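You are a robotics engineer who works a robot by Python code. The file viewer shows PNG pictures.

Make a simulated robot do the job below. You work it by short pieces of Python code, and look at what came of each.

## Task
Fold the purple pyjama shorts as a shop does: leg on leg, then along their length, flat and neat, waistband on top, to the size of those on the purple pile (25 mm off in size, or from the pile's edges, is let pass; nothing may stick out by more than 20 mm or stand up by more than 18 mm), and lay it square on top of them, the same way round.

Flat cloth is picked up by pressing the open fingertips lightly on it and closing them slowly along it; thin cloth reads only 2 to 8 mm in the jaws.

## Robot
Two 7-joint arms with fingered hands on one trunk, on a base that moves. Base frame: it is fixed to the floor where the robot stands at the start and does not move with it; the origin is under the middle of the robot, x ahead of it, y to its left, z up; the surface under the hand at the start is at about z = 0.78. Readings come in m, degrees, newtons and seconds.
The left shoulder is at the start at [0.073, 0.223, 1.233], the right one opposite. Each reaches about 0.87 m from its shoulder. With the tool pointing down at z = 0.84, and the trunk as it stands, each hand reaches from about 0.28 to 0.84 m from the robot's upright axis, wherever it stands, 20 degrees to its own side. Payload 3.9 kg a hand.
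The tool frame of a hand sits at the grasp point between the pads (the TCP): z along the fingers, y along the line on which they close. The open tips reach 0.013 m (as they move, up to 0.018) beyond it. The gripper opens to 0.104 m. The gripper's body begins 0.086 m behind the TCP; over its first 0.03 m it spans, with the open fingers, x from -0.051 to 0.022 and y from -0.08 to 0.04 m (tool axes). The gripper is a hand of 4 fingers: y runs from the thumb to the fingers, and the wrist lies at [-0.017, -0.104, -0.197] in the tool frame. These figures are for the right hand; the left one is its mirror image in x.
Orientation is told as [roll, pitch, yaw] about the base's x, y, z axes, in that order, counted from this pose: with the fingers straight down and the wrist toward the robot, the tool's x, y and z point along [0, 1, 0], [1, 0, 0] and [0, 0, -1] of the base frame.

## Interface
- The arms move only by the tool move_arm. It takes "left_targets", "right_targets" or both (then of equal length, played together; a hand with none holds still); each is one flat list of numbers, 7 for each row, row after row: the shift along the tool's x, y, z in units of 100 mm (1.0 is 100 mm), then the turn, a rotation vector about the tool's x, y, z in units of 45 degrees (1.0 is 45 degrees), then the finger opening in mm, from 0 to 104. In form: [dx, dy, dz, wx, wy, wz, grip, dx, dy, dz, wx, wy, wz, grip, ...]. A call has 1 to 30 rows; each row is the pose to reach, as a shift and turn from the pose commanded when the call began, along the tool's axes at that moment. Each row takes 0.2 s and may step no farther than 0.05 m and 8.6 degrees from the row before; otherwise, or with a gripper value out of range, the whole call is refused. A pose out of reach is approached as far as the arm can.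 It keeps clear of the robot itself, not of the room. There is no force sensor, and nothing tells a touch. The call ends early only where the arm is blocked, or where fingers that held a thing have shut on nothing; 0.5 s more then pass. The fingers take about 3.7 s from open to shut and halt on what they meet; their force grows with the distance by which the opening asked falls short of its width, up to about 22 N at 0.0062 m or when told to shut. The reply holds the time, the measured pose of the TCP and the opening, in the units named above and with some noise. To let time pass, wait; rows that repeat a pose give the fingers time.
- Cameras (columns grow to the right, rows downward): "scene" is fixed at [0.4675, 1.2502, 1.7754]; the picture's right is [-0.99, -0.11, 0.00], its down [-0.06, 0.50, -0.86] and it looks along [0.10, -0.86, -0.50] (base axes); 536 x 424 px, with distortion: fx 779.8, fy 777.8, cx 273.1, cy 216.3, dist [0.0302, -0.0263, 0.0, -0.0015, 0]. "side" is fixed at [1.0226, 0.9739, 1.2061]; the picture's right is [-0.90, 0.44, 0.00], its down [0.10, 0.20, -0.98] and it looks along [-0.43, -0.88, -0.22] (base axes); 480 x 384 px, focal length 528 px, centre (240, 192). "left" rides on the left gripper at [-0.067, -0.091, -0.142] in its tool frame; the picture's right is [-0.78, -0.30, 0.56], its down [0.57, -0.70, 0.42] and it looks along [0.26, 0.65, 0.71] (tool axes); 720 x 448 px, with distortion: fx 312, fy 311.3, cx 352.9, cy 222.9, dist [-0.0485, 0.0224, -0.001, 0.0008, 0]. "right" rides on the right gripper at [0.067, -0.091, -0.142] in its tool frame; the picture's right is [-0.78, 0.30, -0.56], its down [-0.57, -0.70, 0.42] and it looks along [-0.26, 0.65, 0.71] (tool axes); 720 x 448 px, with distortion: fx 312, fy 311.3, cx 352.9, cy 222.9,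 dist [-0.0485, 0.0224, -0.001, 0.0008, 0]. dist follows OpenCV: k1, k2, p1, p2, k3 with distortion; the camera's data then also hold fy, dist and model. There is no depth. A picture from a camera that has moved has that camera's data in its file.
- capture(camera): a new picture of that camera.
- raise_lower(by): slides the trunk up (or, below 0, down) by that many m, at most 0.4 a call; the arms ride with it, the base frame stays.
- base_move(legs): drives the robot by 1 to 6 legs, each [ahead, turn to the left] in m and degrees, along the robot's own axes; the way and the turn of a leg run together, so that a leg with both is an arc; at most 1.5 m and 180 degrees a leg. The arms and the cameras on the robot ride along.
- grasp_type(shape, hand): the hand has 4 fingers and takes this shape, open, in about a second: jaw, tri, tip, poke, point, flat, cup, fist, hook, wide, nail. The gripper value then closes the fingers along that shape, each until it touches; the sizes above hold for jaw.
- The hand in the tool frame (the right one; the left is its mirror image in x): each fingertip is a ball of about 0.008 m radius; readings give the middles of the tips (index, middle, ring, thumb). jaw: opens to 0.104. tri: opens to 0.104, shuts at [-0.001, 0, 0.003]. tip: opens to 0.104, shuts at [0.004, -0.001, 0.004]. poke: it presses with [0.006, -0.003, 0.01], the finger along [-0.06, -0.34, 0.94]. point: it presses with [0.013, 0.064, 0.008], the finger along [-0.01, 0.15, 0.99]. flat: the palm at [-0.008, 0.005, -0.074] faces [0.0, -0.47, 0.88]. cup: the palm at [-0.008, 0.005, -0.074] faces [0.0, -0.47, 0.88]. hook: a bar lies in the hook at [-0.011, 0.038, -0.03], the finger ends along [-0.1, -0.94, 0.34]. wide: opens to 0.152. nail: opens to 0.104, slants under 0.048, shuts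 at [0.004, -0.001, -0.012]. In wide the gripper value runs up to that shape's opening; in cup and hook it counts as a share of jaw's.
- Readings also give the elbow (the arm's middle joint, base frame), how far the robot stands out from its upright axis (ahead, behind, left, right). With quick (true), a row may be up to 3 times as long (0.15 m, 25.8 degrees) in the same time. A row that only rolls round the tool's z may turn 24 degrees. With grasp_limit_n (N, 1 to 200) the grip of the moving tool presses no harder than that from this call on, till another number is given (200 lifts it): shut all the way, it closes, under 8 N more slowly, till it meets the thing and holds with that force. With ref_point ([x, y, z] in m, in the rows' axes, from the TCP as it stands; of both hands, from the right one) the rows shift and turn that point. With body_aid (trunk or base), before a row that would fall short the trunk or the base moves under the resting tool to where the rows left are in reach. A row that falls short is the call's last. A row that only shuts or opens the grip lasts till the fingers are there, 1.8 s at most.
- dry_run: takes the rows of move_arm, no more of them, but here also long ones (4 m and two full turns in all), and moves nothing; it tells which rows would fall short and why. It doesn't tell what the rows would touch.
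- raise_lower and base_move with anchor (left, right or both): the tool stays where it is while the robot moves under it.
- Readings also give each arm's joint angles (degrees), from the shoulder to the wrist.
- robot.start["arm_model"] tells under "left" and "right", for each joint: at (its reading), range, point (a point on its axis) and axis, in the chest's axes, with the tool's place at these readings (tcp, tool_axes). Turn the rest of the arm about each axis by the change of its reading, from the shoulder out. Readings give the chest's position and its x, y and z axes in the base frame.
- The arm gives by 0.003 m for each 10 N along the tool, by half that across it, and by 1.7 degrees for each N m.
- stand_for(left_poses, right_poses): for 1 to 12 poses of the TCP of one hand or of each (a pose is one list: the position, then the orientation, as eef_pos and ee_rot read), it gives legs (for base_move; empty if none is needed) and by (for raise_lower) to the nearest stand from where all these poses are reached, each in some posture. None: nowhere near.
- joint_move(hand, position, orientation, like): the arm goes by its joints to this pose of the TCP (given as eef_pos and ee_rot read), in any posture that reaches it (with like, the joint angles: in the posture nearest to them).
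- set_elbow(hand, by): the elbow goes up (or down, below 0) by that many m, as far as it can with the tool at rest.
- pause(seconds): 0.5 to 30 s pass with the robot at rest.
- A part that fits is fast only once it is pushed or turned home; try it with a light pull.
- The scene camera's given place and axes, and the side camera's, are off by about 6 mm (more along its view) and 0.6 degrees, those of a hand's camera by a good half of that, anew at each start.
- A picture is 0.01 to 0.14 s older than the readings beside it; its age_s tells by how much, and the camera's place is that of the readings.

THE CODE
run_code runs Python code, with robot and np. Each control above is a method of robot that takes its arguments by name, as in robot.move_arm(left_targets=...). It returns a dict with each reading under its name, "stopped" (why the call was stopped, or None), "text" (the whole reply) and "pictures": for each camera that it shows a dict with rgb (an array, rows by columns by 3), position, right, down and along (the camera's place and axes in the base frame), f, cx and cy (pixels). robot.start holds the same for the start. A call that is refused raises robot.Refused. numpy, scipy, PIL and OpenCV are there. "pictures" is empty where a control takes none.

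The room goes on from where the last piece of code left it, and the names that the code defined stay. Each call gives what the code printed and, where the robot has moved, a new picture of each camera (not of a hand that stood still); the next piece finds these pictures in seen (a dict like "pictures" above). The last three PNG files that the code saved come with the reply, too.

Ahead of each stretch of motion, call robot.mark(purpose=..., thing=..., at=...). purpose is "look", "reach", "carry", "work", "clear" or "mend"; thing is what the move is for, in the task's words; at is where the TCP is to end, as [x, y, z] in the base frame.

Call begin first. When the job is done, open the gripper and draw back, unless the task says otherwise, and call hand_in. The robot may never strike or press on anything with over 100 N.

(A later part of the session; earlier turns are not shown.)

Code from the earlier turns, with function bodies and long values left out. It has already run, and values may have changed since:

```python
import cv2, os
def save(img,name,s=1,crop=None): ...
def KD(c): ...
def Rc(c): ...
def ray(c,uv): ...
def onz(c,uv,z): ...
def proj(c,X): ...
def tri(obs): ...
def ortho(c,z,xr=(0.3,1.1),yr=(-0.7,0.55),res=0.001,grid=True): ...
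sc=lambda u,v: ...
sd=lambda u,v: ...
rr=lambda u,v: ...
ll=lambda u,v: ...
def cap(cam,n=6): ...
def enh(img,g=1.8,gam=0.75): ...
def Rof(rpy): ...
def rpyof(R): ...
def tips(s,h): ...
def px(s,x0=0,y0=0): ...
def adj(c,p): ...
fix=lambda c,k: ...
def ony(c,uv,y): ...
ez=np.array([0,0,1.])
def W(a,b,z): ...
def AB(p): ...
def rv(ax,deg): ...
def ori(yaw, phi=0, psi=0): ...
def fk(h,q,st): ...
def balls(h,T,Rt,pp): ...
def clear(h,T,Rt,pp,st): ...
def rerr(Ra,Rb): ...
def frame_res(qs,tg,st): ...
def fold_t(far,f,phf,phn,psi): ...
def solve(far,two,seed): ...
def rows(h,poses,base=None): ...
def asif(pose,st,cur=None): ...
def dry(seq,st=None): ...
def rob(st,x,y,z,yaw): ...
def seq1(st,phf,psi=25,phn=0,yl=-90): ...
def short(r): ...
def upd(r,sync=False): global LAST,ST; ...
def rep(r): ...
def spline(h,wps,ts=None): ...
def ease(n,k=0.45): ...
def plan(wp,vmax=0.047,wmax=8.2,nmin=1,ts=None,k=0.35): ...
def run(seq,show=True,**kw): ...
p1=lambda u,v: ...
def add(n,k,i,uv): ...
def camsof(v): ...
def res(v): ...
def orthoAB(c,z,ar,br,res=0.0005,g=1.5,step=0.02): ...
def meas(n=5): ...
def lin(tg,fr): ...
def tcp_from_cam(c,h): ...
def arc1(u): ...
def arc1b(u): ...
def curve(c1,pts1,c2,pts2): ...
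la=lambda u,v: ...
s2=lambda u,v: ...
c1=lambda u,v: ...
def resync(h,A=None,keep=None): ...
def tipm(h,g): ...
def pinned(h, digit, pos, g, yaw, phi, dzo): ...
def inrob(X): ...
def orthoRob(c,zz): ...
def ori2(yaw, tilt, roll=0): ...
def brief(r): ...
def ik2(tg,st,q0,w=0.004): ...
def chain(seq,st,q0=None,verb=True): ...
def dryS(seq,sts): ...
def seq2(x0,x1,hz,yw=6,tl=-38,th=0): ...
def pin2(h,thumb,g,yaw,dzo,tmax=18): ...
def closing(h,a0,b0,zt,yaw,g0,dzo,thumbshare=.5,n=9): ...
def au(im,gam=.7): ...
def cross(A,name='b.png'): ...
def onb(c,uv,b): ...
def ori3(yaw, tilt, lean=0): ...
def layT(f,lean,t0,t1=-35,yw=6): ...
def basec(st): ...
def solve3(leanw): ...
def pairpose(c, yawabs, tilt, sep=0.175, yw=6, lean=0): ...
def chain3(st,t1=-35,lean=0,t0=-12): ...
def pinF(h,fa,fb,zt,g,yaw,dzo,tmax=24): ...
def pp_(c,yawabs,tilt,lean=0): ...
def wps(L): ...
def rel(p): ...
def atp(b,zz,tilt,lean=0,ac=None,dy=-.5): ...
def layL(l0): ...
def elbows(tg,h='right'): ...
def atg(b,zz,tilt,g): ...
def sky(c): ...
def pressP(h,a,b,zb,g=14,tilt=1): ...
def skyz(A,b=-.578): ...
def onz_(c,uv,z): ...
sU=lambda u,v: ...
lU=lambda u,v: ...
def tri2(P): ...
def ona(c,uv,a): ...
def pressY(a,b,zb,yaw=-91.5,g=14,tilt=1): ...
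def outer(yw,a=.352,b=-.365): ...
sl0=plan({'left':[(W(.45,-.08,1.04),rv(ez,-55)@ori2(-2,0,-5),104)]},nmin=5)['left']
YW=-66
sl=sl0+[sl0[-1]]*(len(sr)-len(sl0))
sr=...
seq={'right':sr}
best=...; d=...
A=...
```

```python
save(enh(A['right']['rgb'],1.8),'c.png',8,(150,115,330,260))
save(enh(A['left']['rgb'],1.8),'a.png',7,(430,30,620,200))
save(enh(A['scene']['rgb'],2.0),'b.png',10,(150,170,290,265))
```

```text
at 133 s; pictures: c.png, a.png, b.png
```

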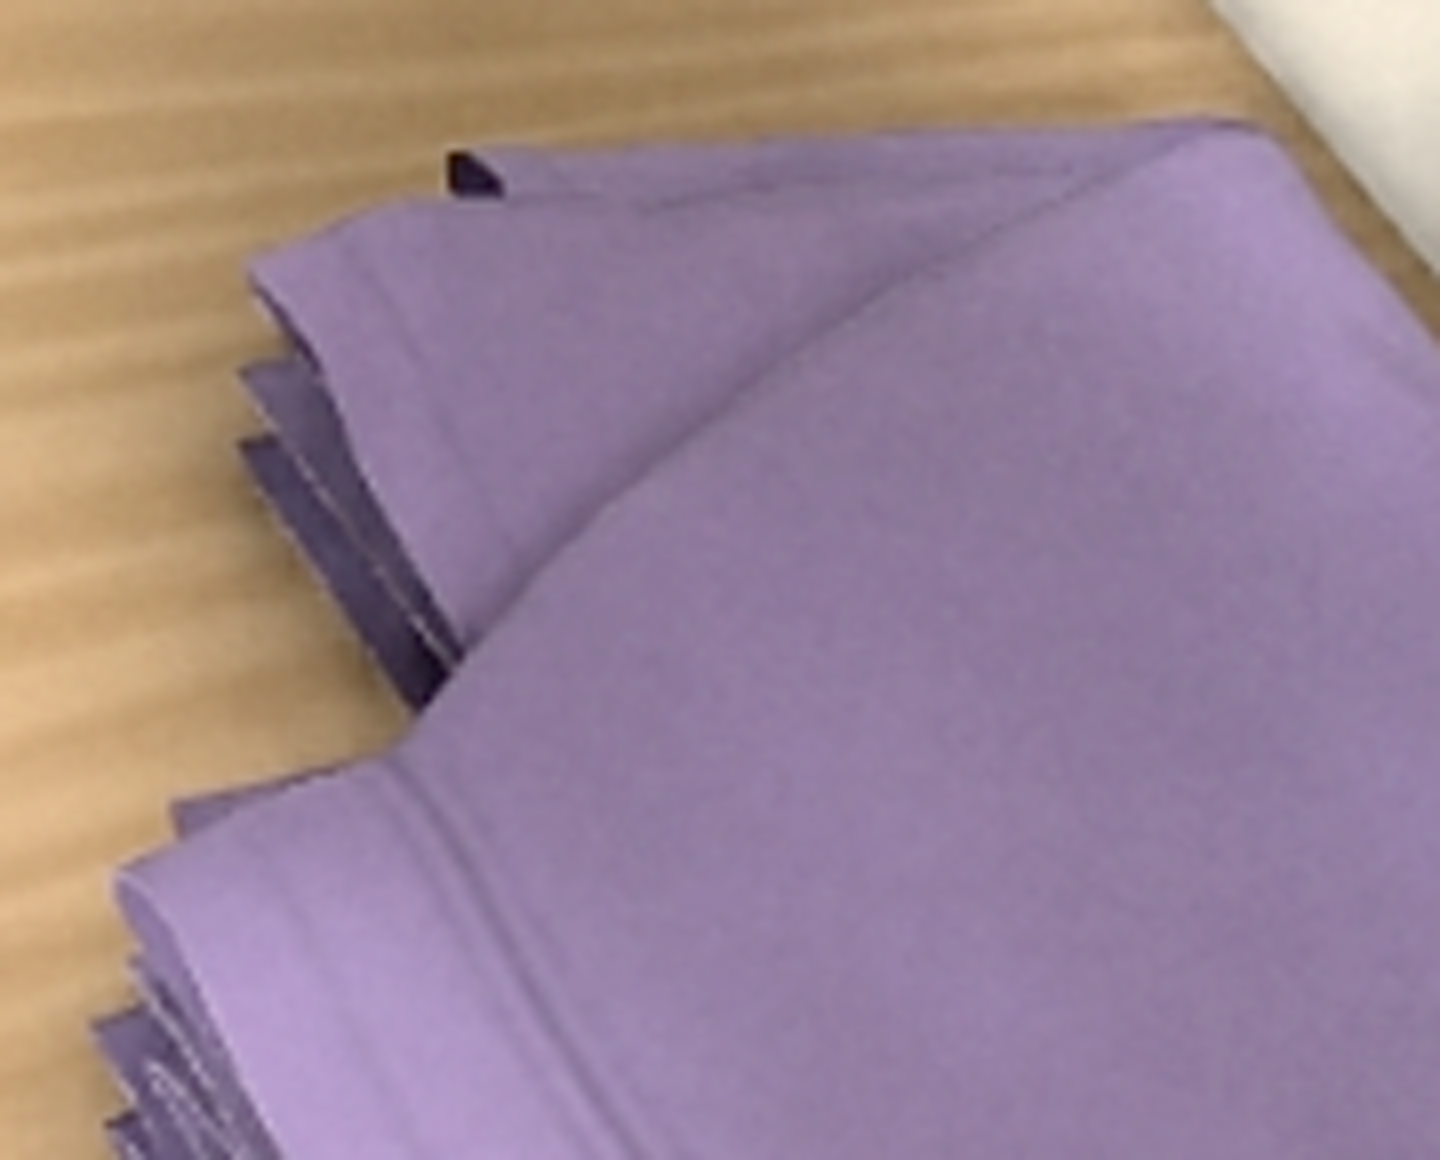

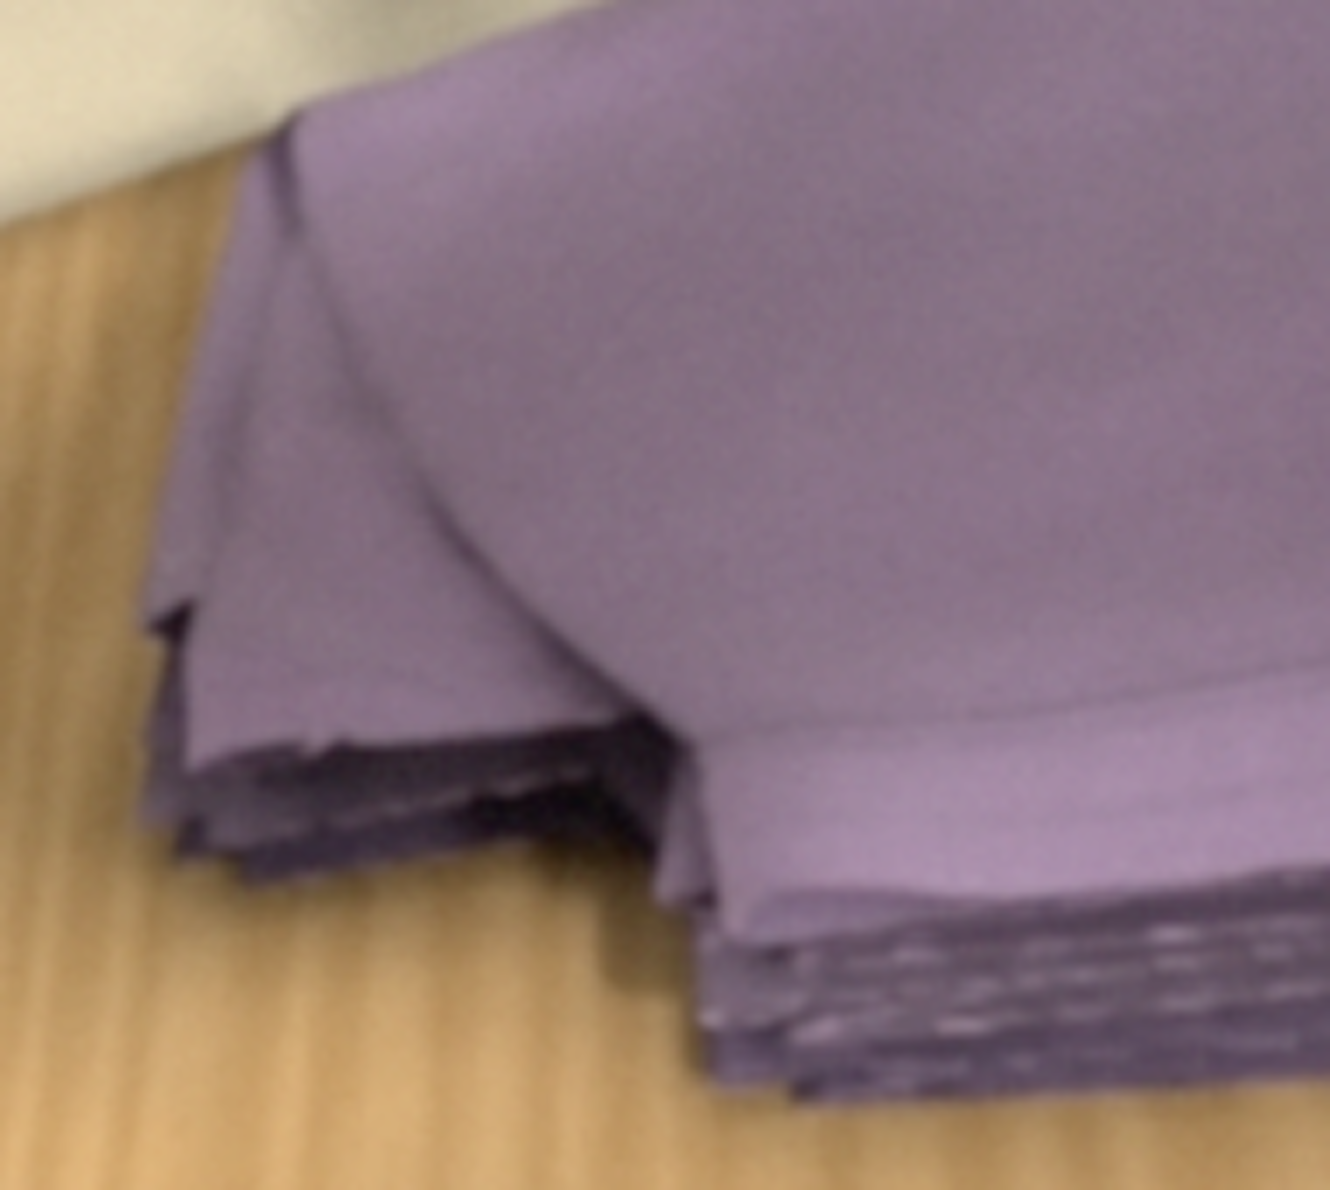

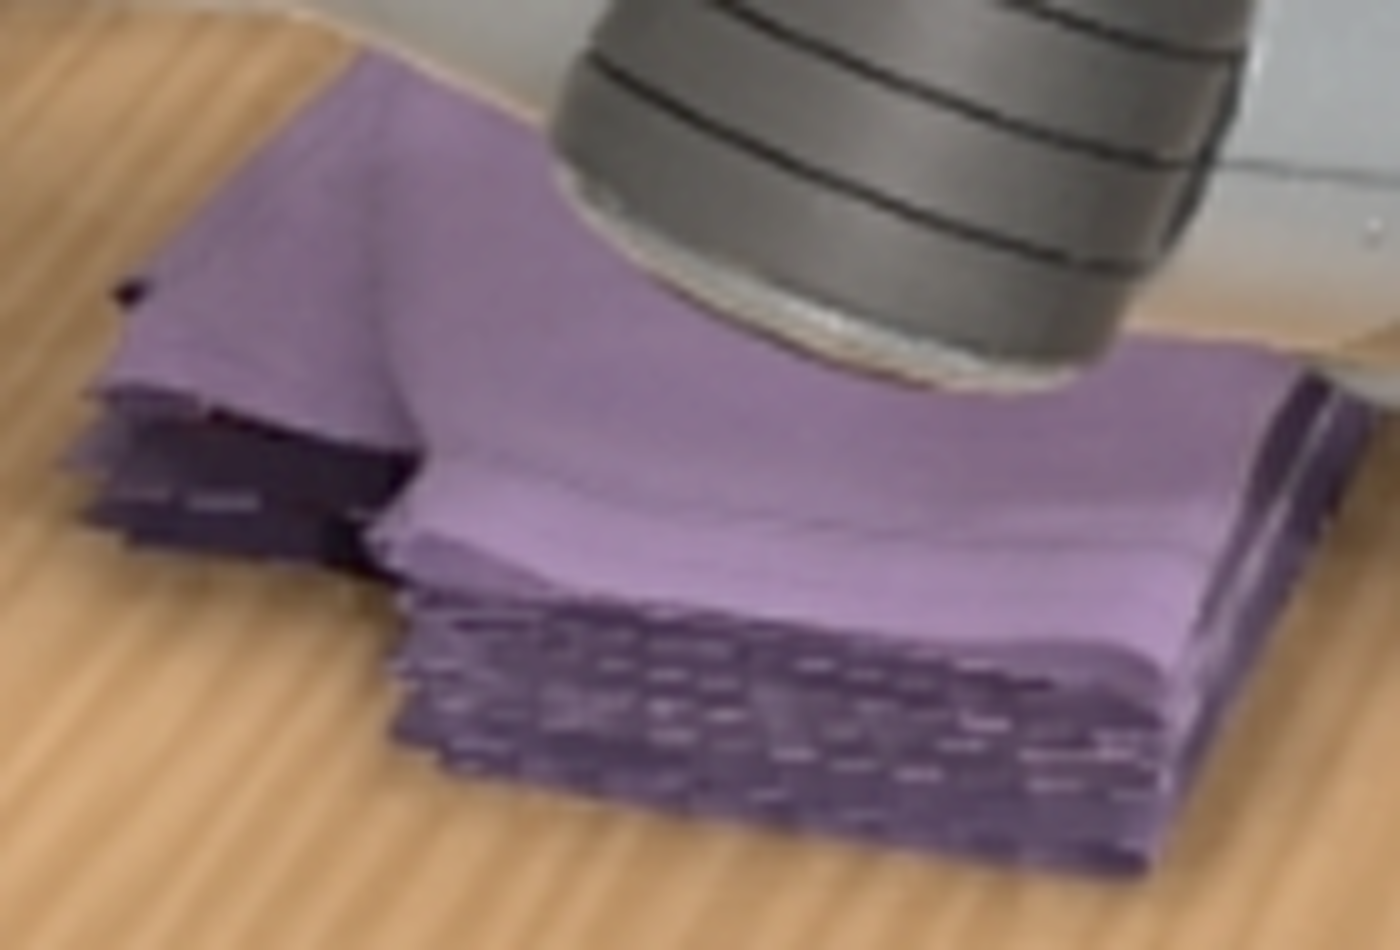

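```python
cs=fix(A['side'],'side');cl=fix(A['left'],'left');cc=fix(A['scene'],'scene');cr=fix(A['right'],'right')
rU=lambda u,v:(150+u/8-.5,115+v/8-.5);lU=lambda u,v:(430+u/7-.5,30+v/7-.5);cU=lambda u,v:(150+u/10-.5,170+v/10-.5)
for nm,r_,l_,c_ in [('lower leg hem',(447,172),(150,625),(112,292)),('upper leg hem',(247,268),(190,768),(105,385)),('pile hem 2nd',(238,373),(143,822),(62,462)),('pile hem bottom',(238,442),(178,855),(82,515)),('waist top outer',(116,880),(728,935),(385,555)),('waist 2nd outer',(172,803),(657,893),(365,525)),('pile waist 2nd',(92,1025),(700,1020),(392,680)),('pile waist bottom',(108,1125),(712,1078),(390,735))]:
    print(nm,tri2([(cr,rU(*r_)),(cc,cU(*c_))]),tri2([(cr,rU(*r_)),(cc,cU(*c_)),(cl,lU(*l_))])[0])
save(orthoAB(cr,.835,(.16,.53),(-.63,-.28),res=.0004,g=1.7),'a.png',1)
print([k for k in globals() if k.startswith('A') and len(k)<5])
```

```text
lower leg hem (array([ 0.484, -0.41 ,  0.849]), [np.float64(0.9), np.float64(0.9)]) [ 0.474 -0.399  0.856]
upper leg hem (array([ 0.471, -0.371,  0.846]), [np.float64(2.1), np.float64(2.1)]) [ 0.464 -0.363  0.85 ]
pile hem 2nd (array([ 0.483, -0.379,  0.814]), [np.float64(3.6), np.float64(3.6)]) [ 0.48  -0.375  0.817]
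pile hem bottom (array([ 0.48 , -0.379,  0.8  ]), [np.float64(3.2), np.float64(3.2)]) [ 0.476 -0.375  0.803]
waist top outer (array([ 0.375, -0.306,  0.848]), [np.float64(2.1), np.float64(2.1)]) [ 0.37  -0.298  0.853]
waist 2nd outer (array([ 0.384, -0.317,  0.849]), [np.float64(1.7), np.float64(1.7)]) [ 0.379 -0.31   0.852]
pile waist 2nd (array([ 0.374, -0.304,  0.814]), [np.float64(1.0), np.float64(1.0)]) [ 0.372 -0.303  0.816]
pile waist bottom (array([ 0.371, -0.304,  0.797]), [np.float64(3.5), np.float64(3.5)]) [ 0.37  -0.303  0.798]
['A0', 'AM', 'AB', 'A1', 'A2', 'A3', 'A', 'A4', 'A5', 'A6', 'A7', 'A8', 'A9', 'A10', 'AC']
at 133 s; pictures: a.png
```

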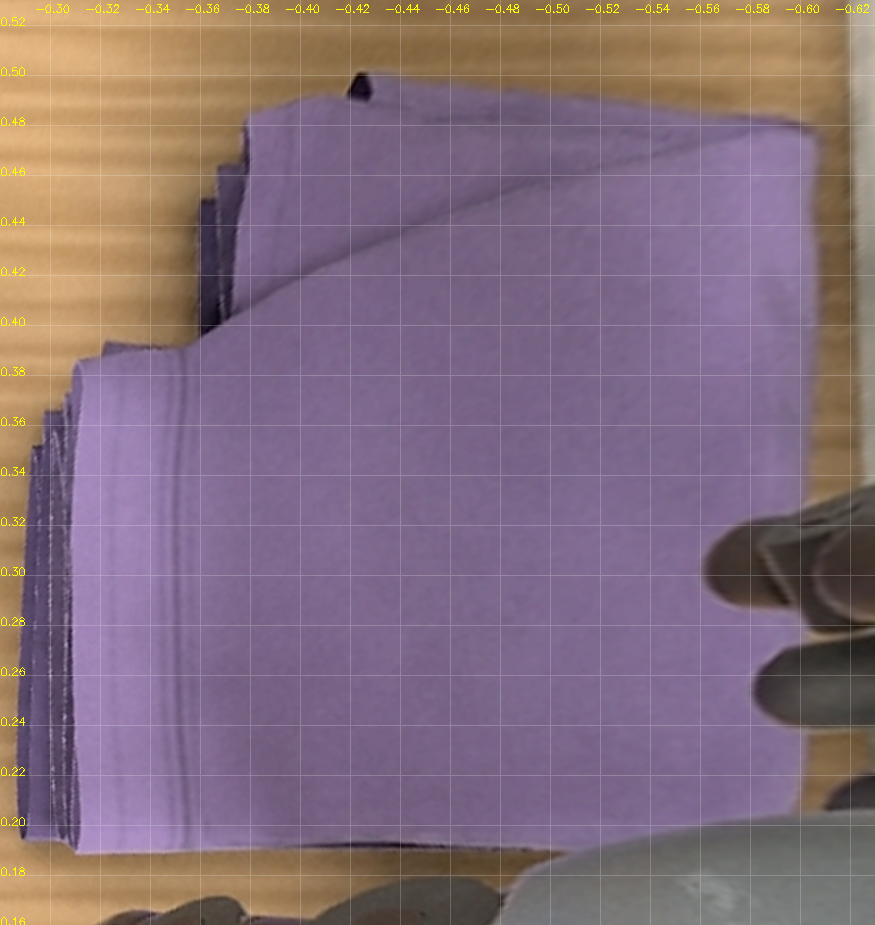

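```python
from PIL import Image
nm=['A5','A6','A7','A8','A9','A10','AC']
T=[]
for n_ in nm:
    X=globals()[n_]
    try:
        row=[cv2.resize(enh(X[k]['rgb'],1.5),(360,224)) if k in X else np.zeros((224,360,3),np.uint8) for k in ['scene','side','left','right']]
        im=np.ascontiguousarray(np.hstack(row));cv2.putText(im,n_,(5,20),0,.7,(255,255,0),2);T.append(im)
    except Exception as e: print(n_,type(X),e)
Image.fromarray(np.vstack(T)).save('a.png')
```

```text
AC <class 'float'> argument of type 'float' is not iterable
at 133 s; pictures: a.png
```

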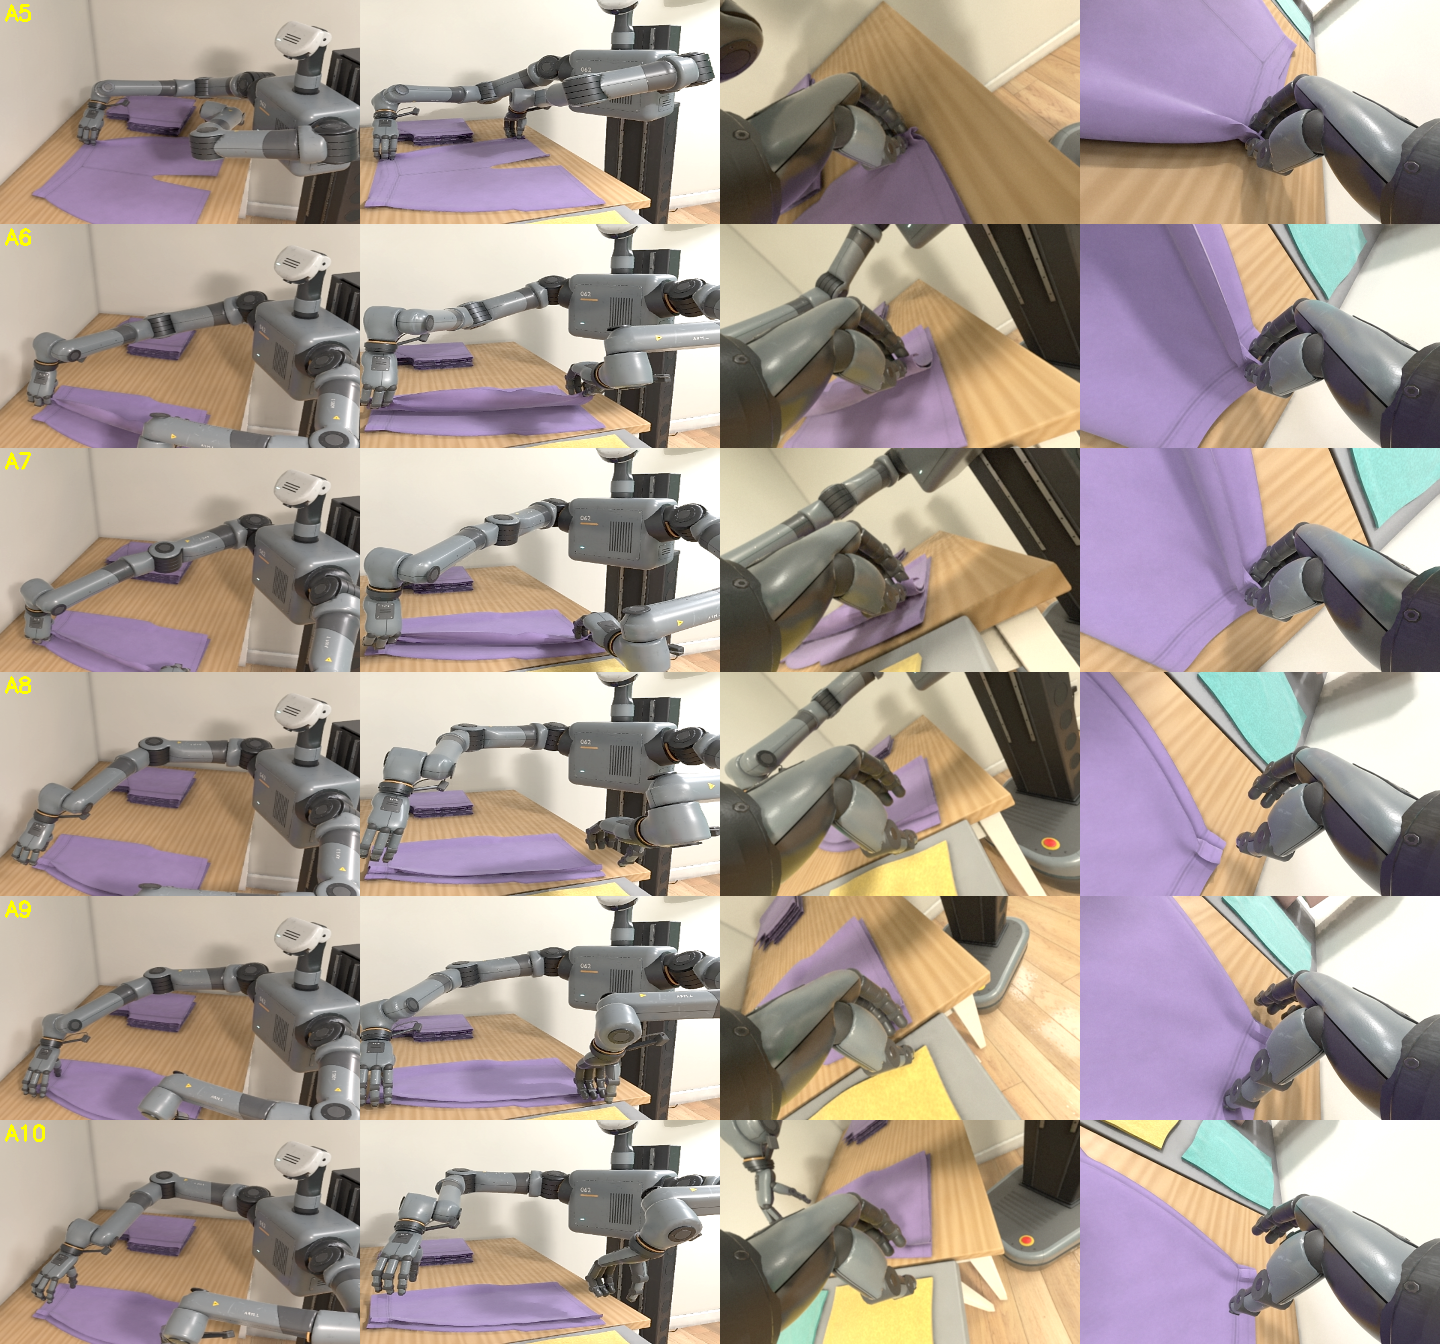

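```python
nm=[k for k,v in list(globals().items()) if isinstance(v,dict) and 'side' in v and isinstance(v['side'],dict) and 'rgb' in v['side']]
print(nm)
nm=[n_ for n_ in nm if not (n_.startswith('A') and len(n_)<=3) and n_ not in('seen','X')]
T=[]
for n_ in nm:
    X=globals()[n_]
    row=[cv2.resize(enh(X[k]['rgb'],1.5),(300,186)) if k in X else np.zeros((186,300,3),np.uint8) for k in ['scene','side','left','right']]
    im=np.ascontiguousarray(np.hstack(row));cv2.putText(im,n_,(5,20),0,.7,(255,255,0),2);T.append(im)
for i in range(0,min(len(T),24),8): Image.fromarray(np.vstack(T[i:i+8])).save('m%d.png'%(i//8))
```

```text
['seen', 'A0', 'A1', 'A2', 'A3', 'A', 'A4', 'A5', 'A6', 'F6', 'A7', 'A8', 'F8', 'A9', 'A10', 'B0', 'B1', 'B2', 'B3', 'B4', 'B5', 'B6', 'B7', 'B8', 'B9', 'F9', 'C0', 'C1', 'C2', 'C3', 'C4', 'C5', 'F5', 'C6', 'C7', 'F7', 'C8', 'C9', 'D0', 'D1']
at 133 s; pictures: m0.png, m1.png, m2.png
```

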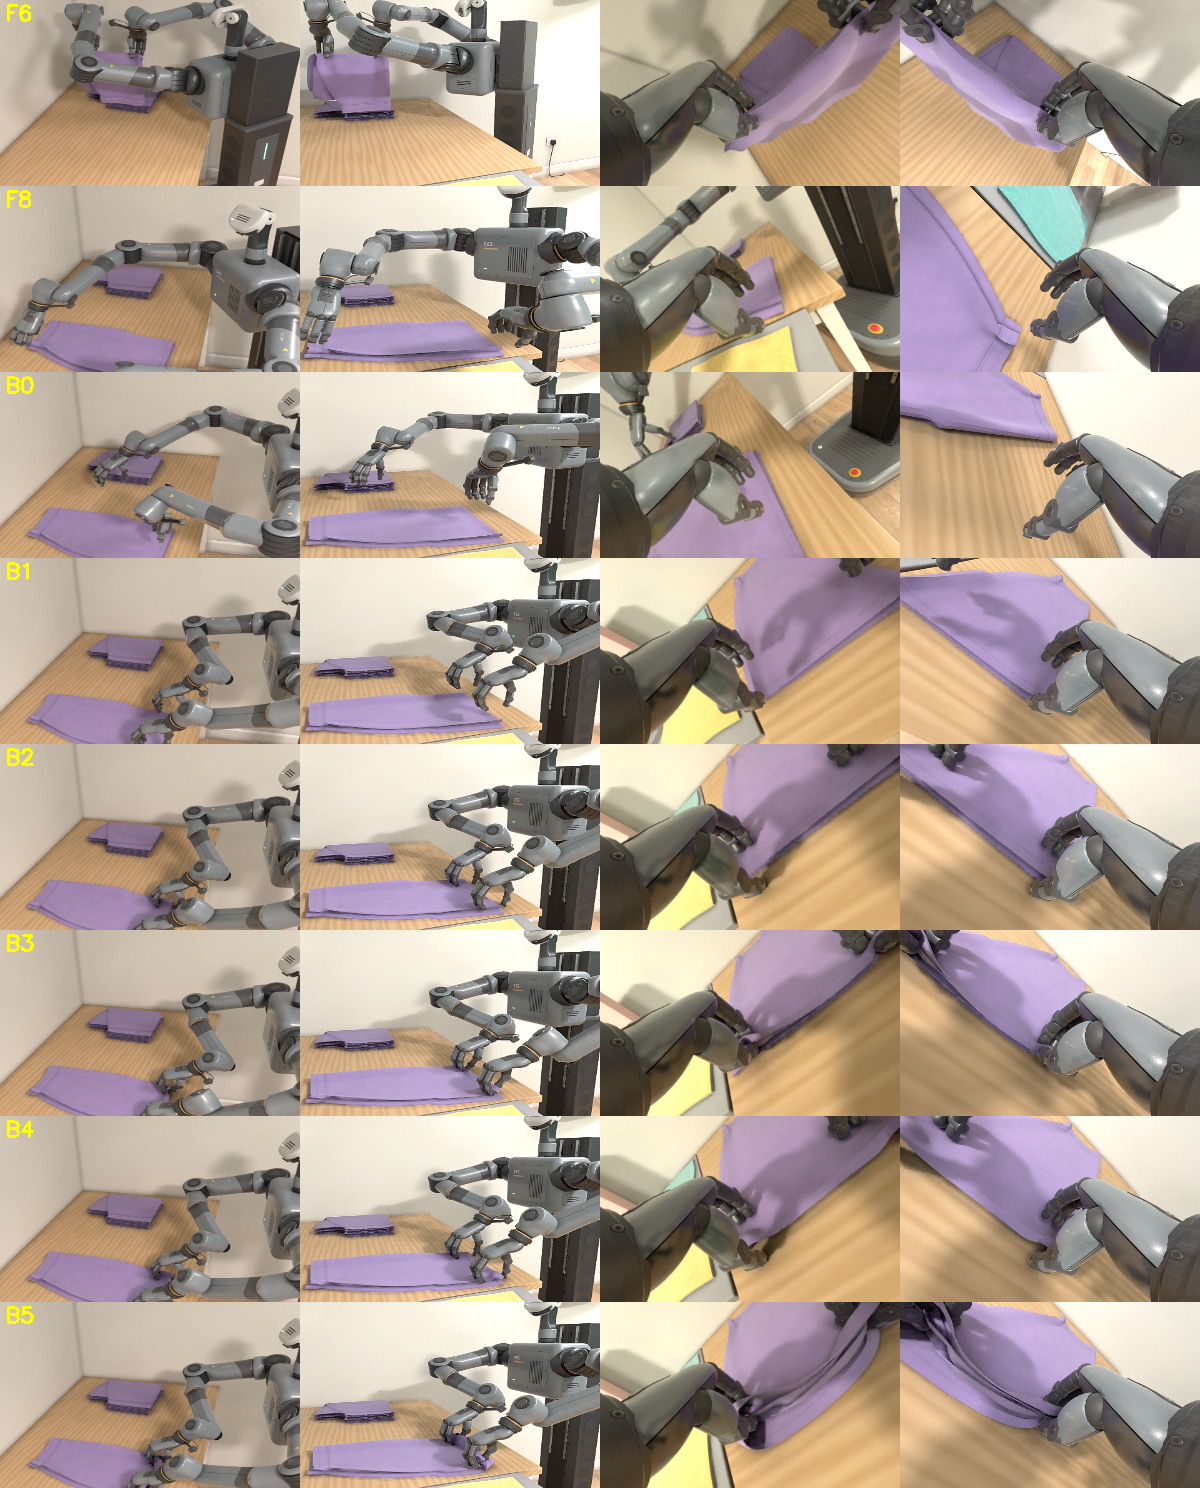

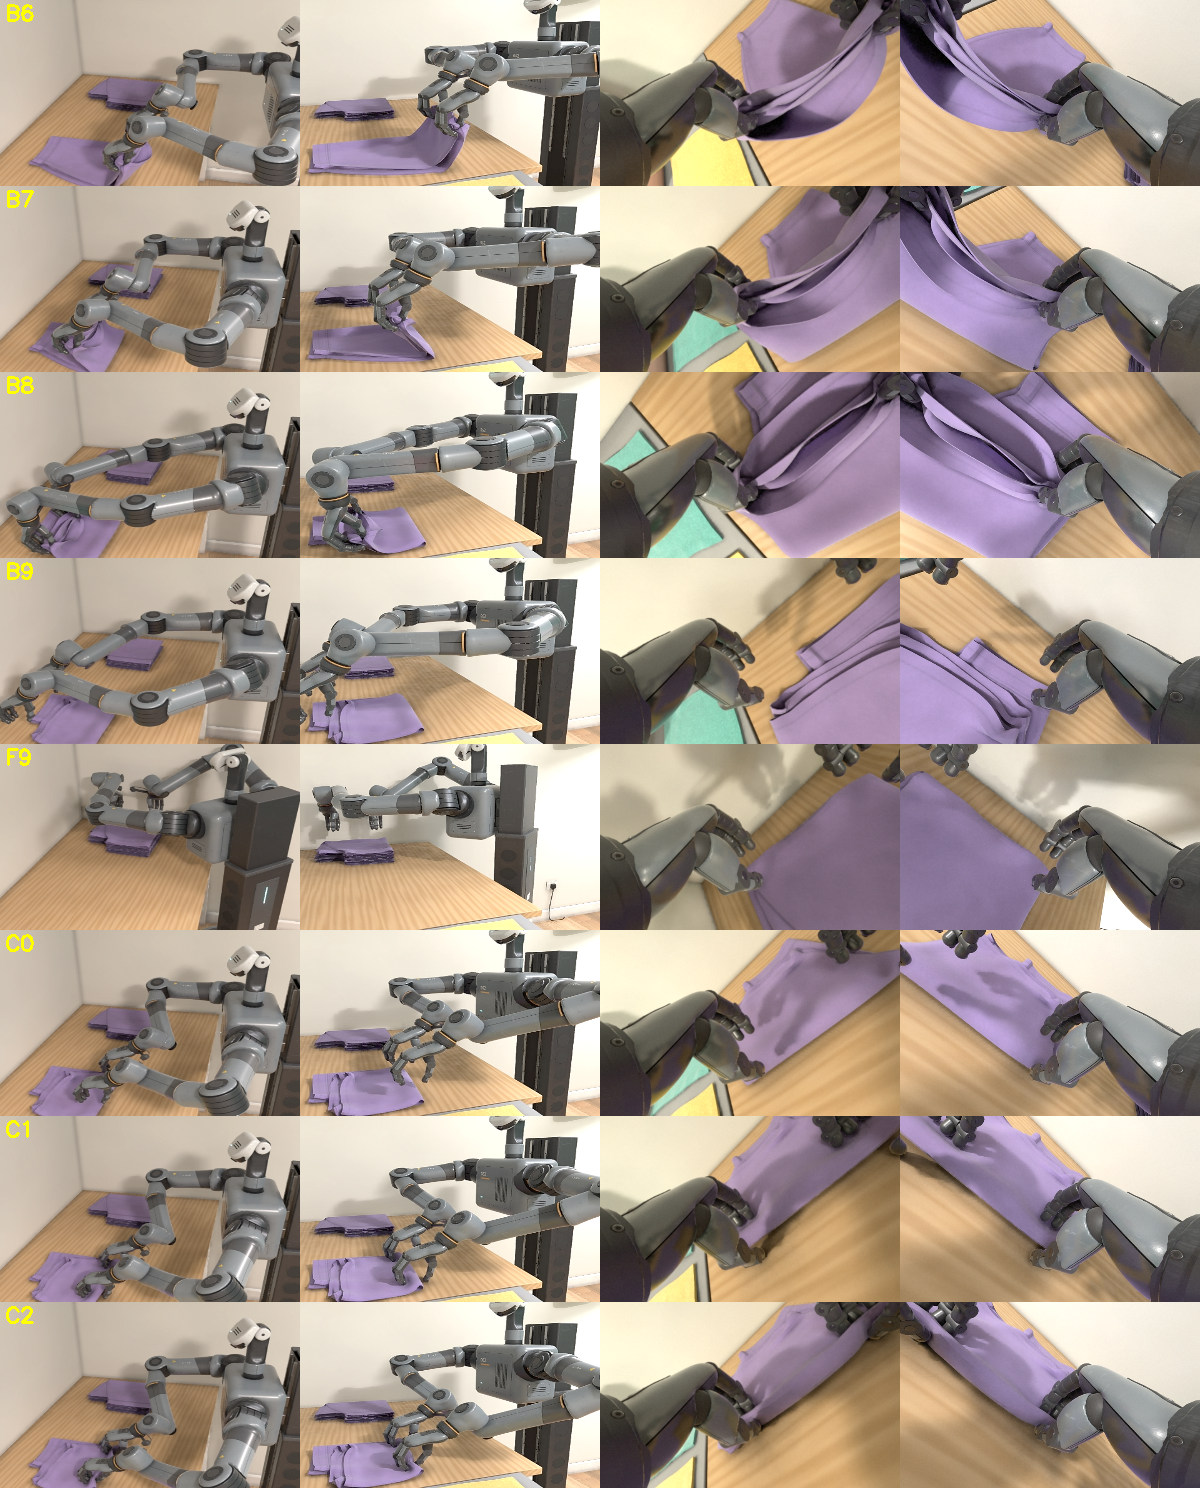

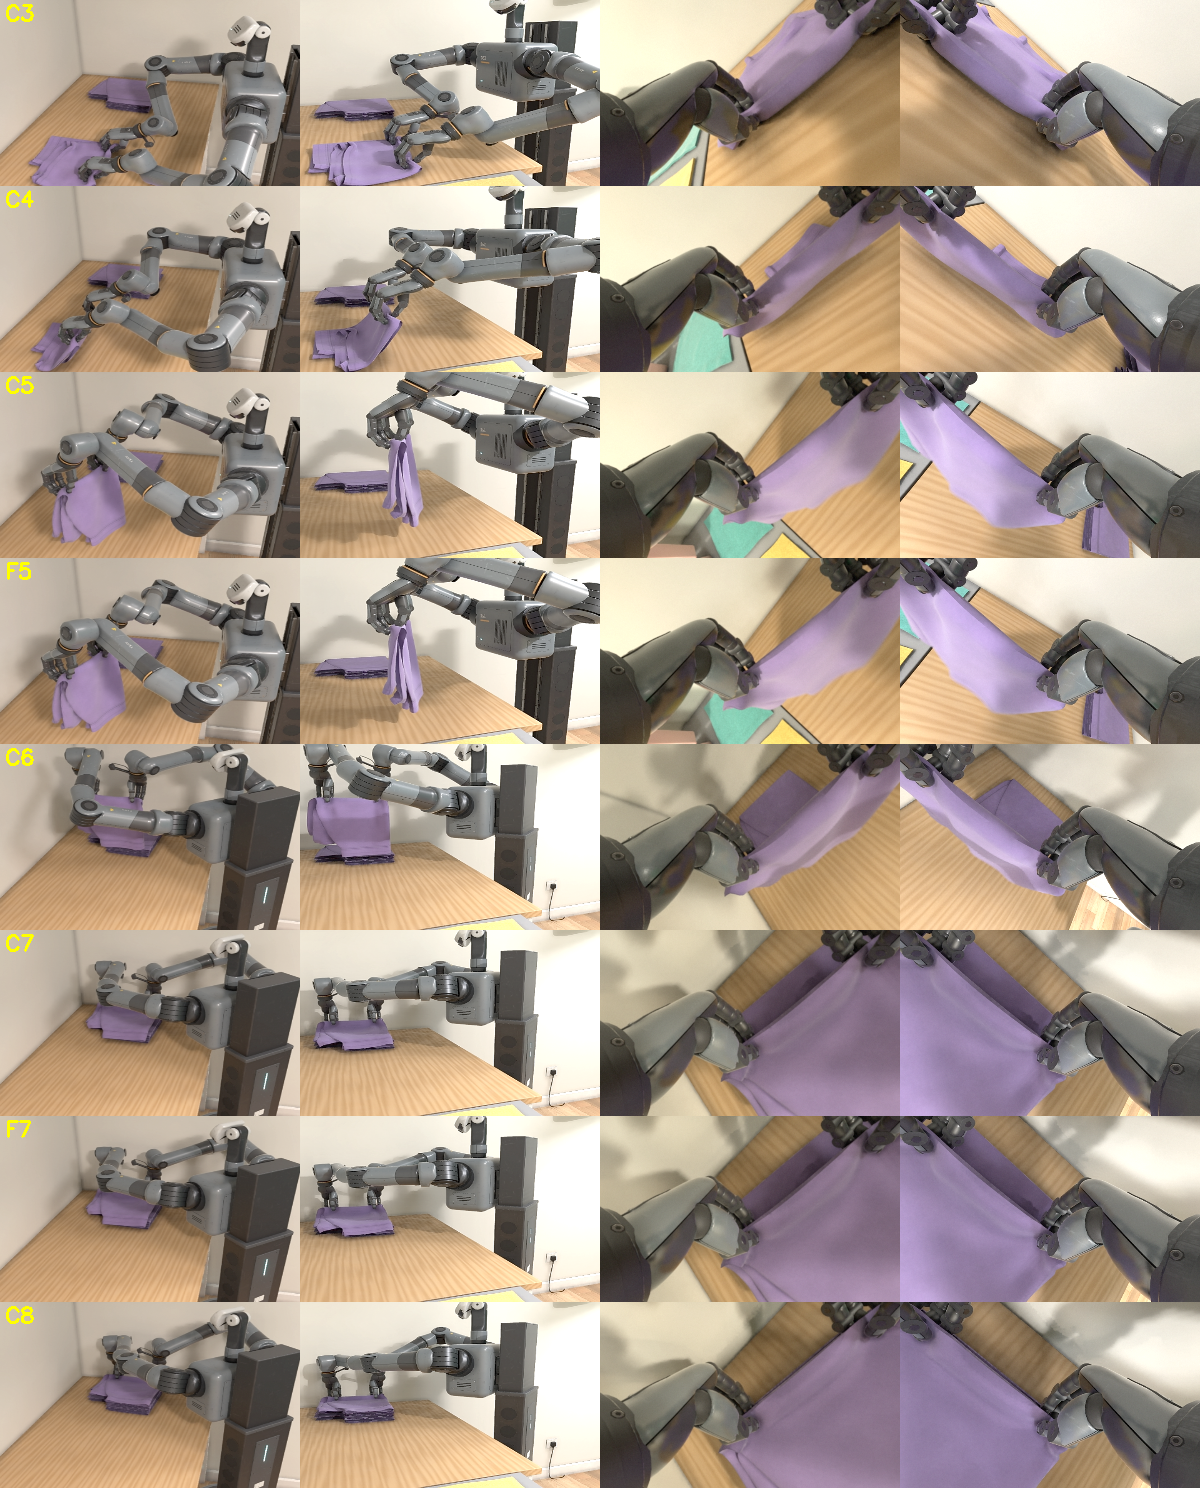

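Request:
hand_in()

```text
Handed in.
```

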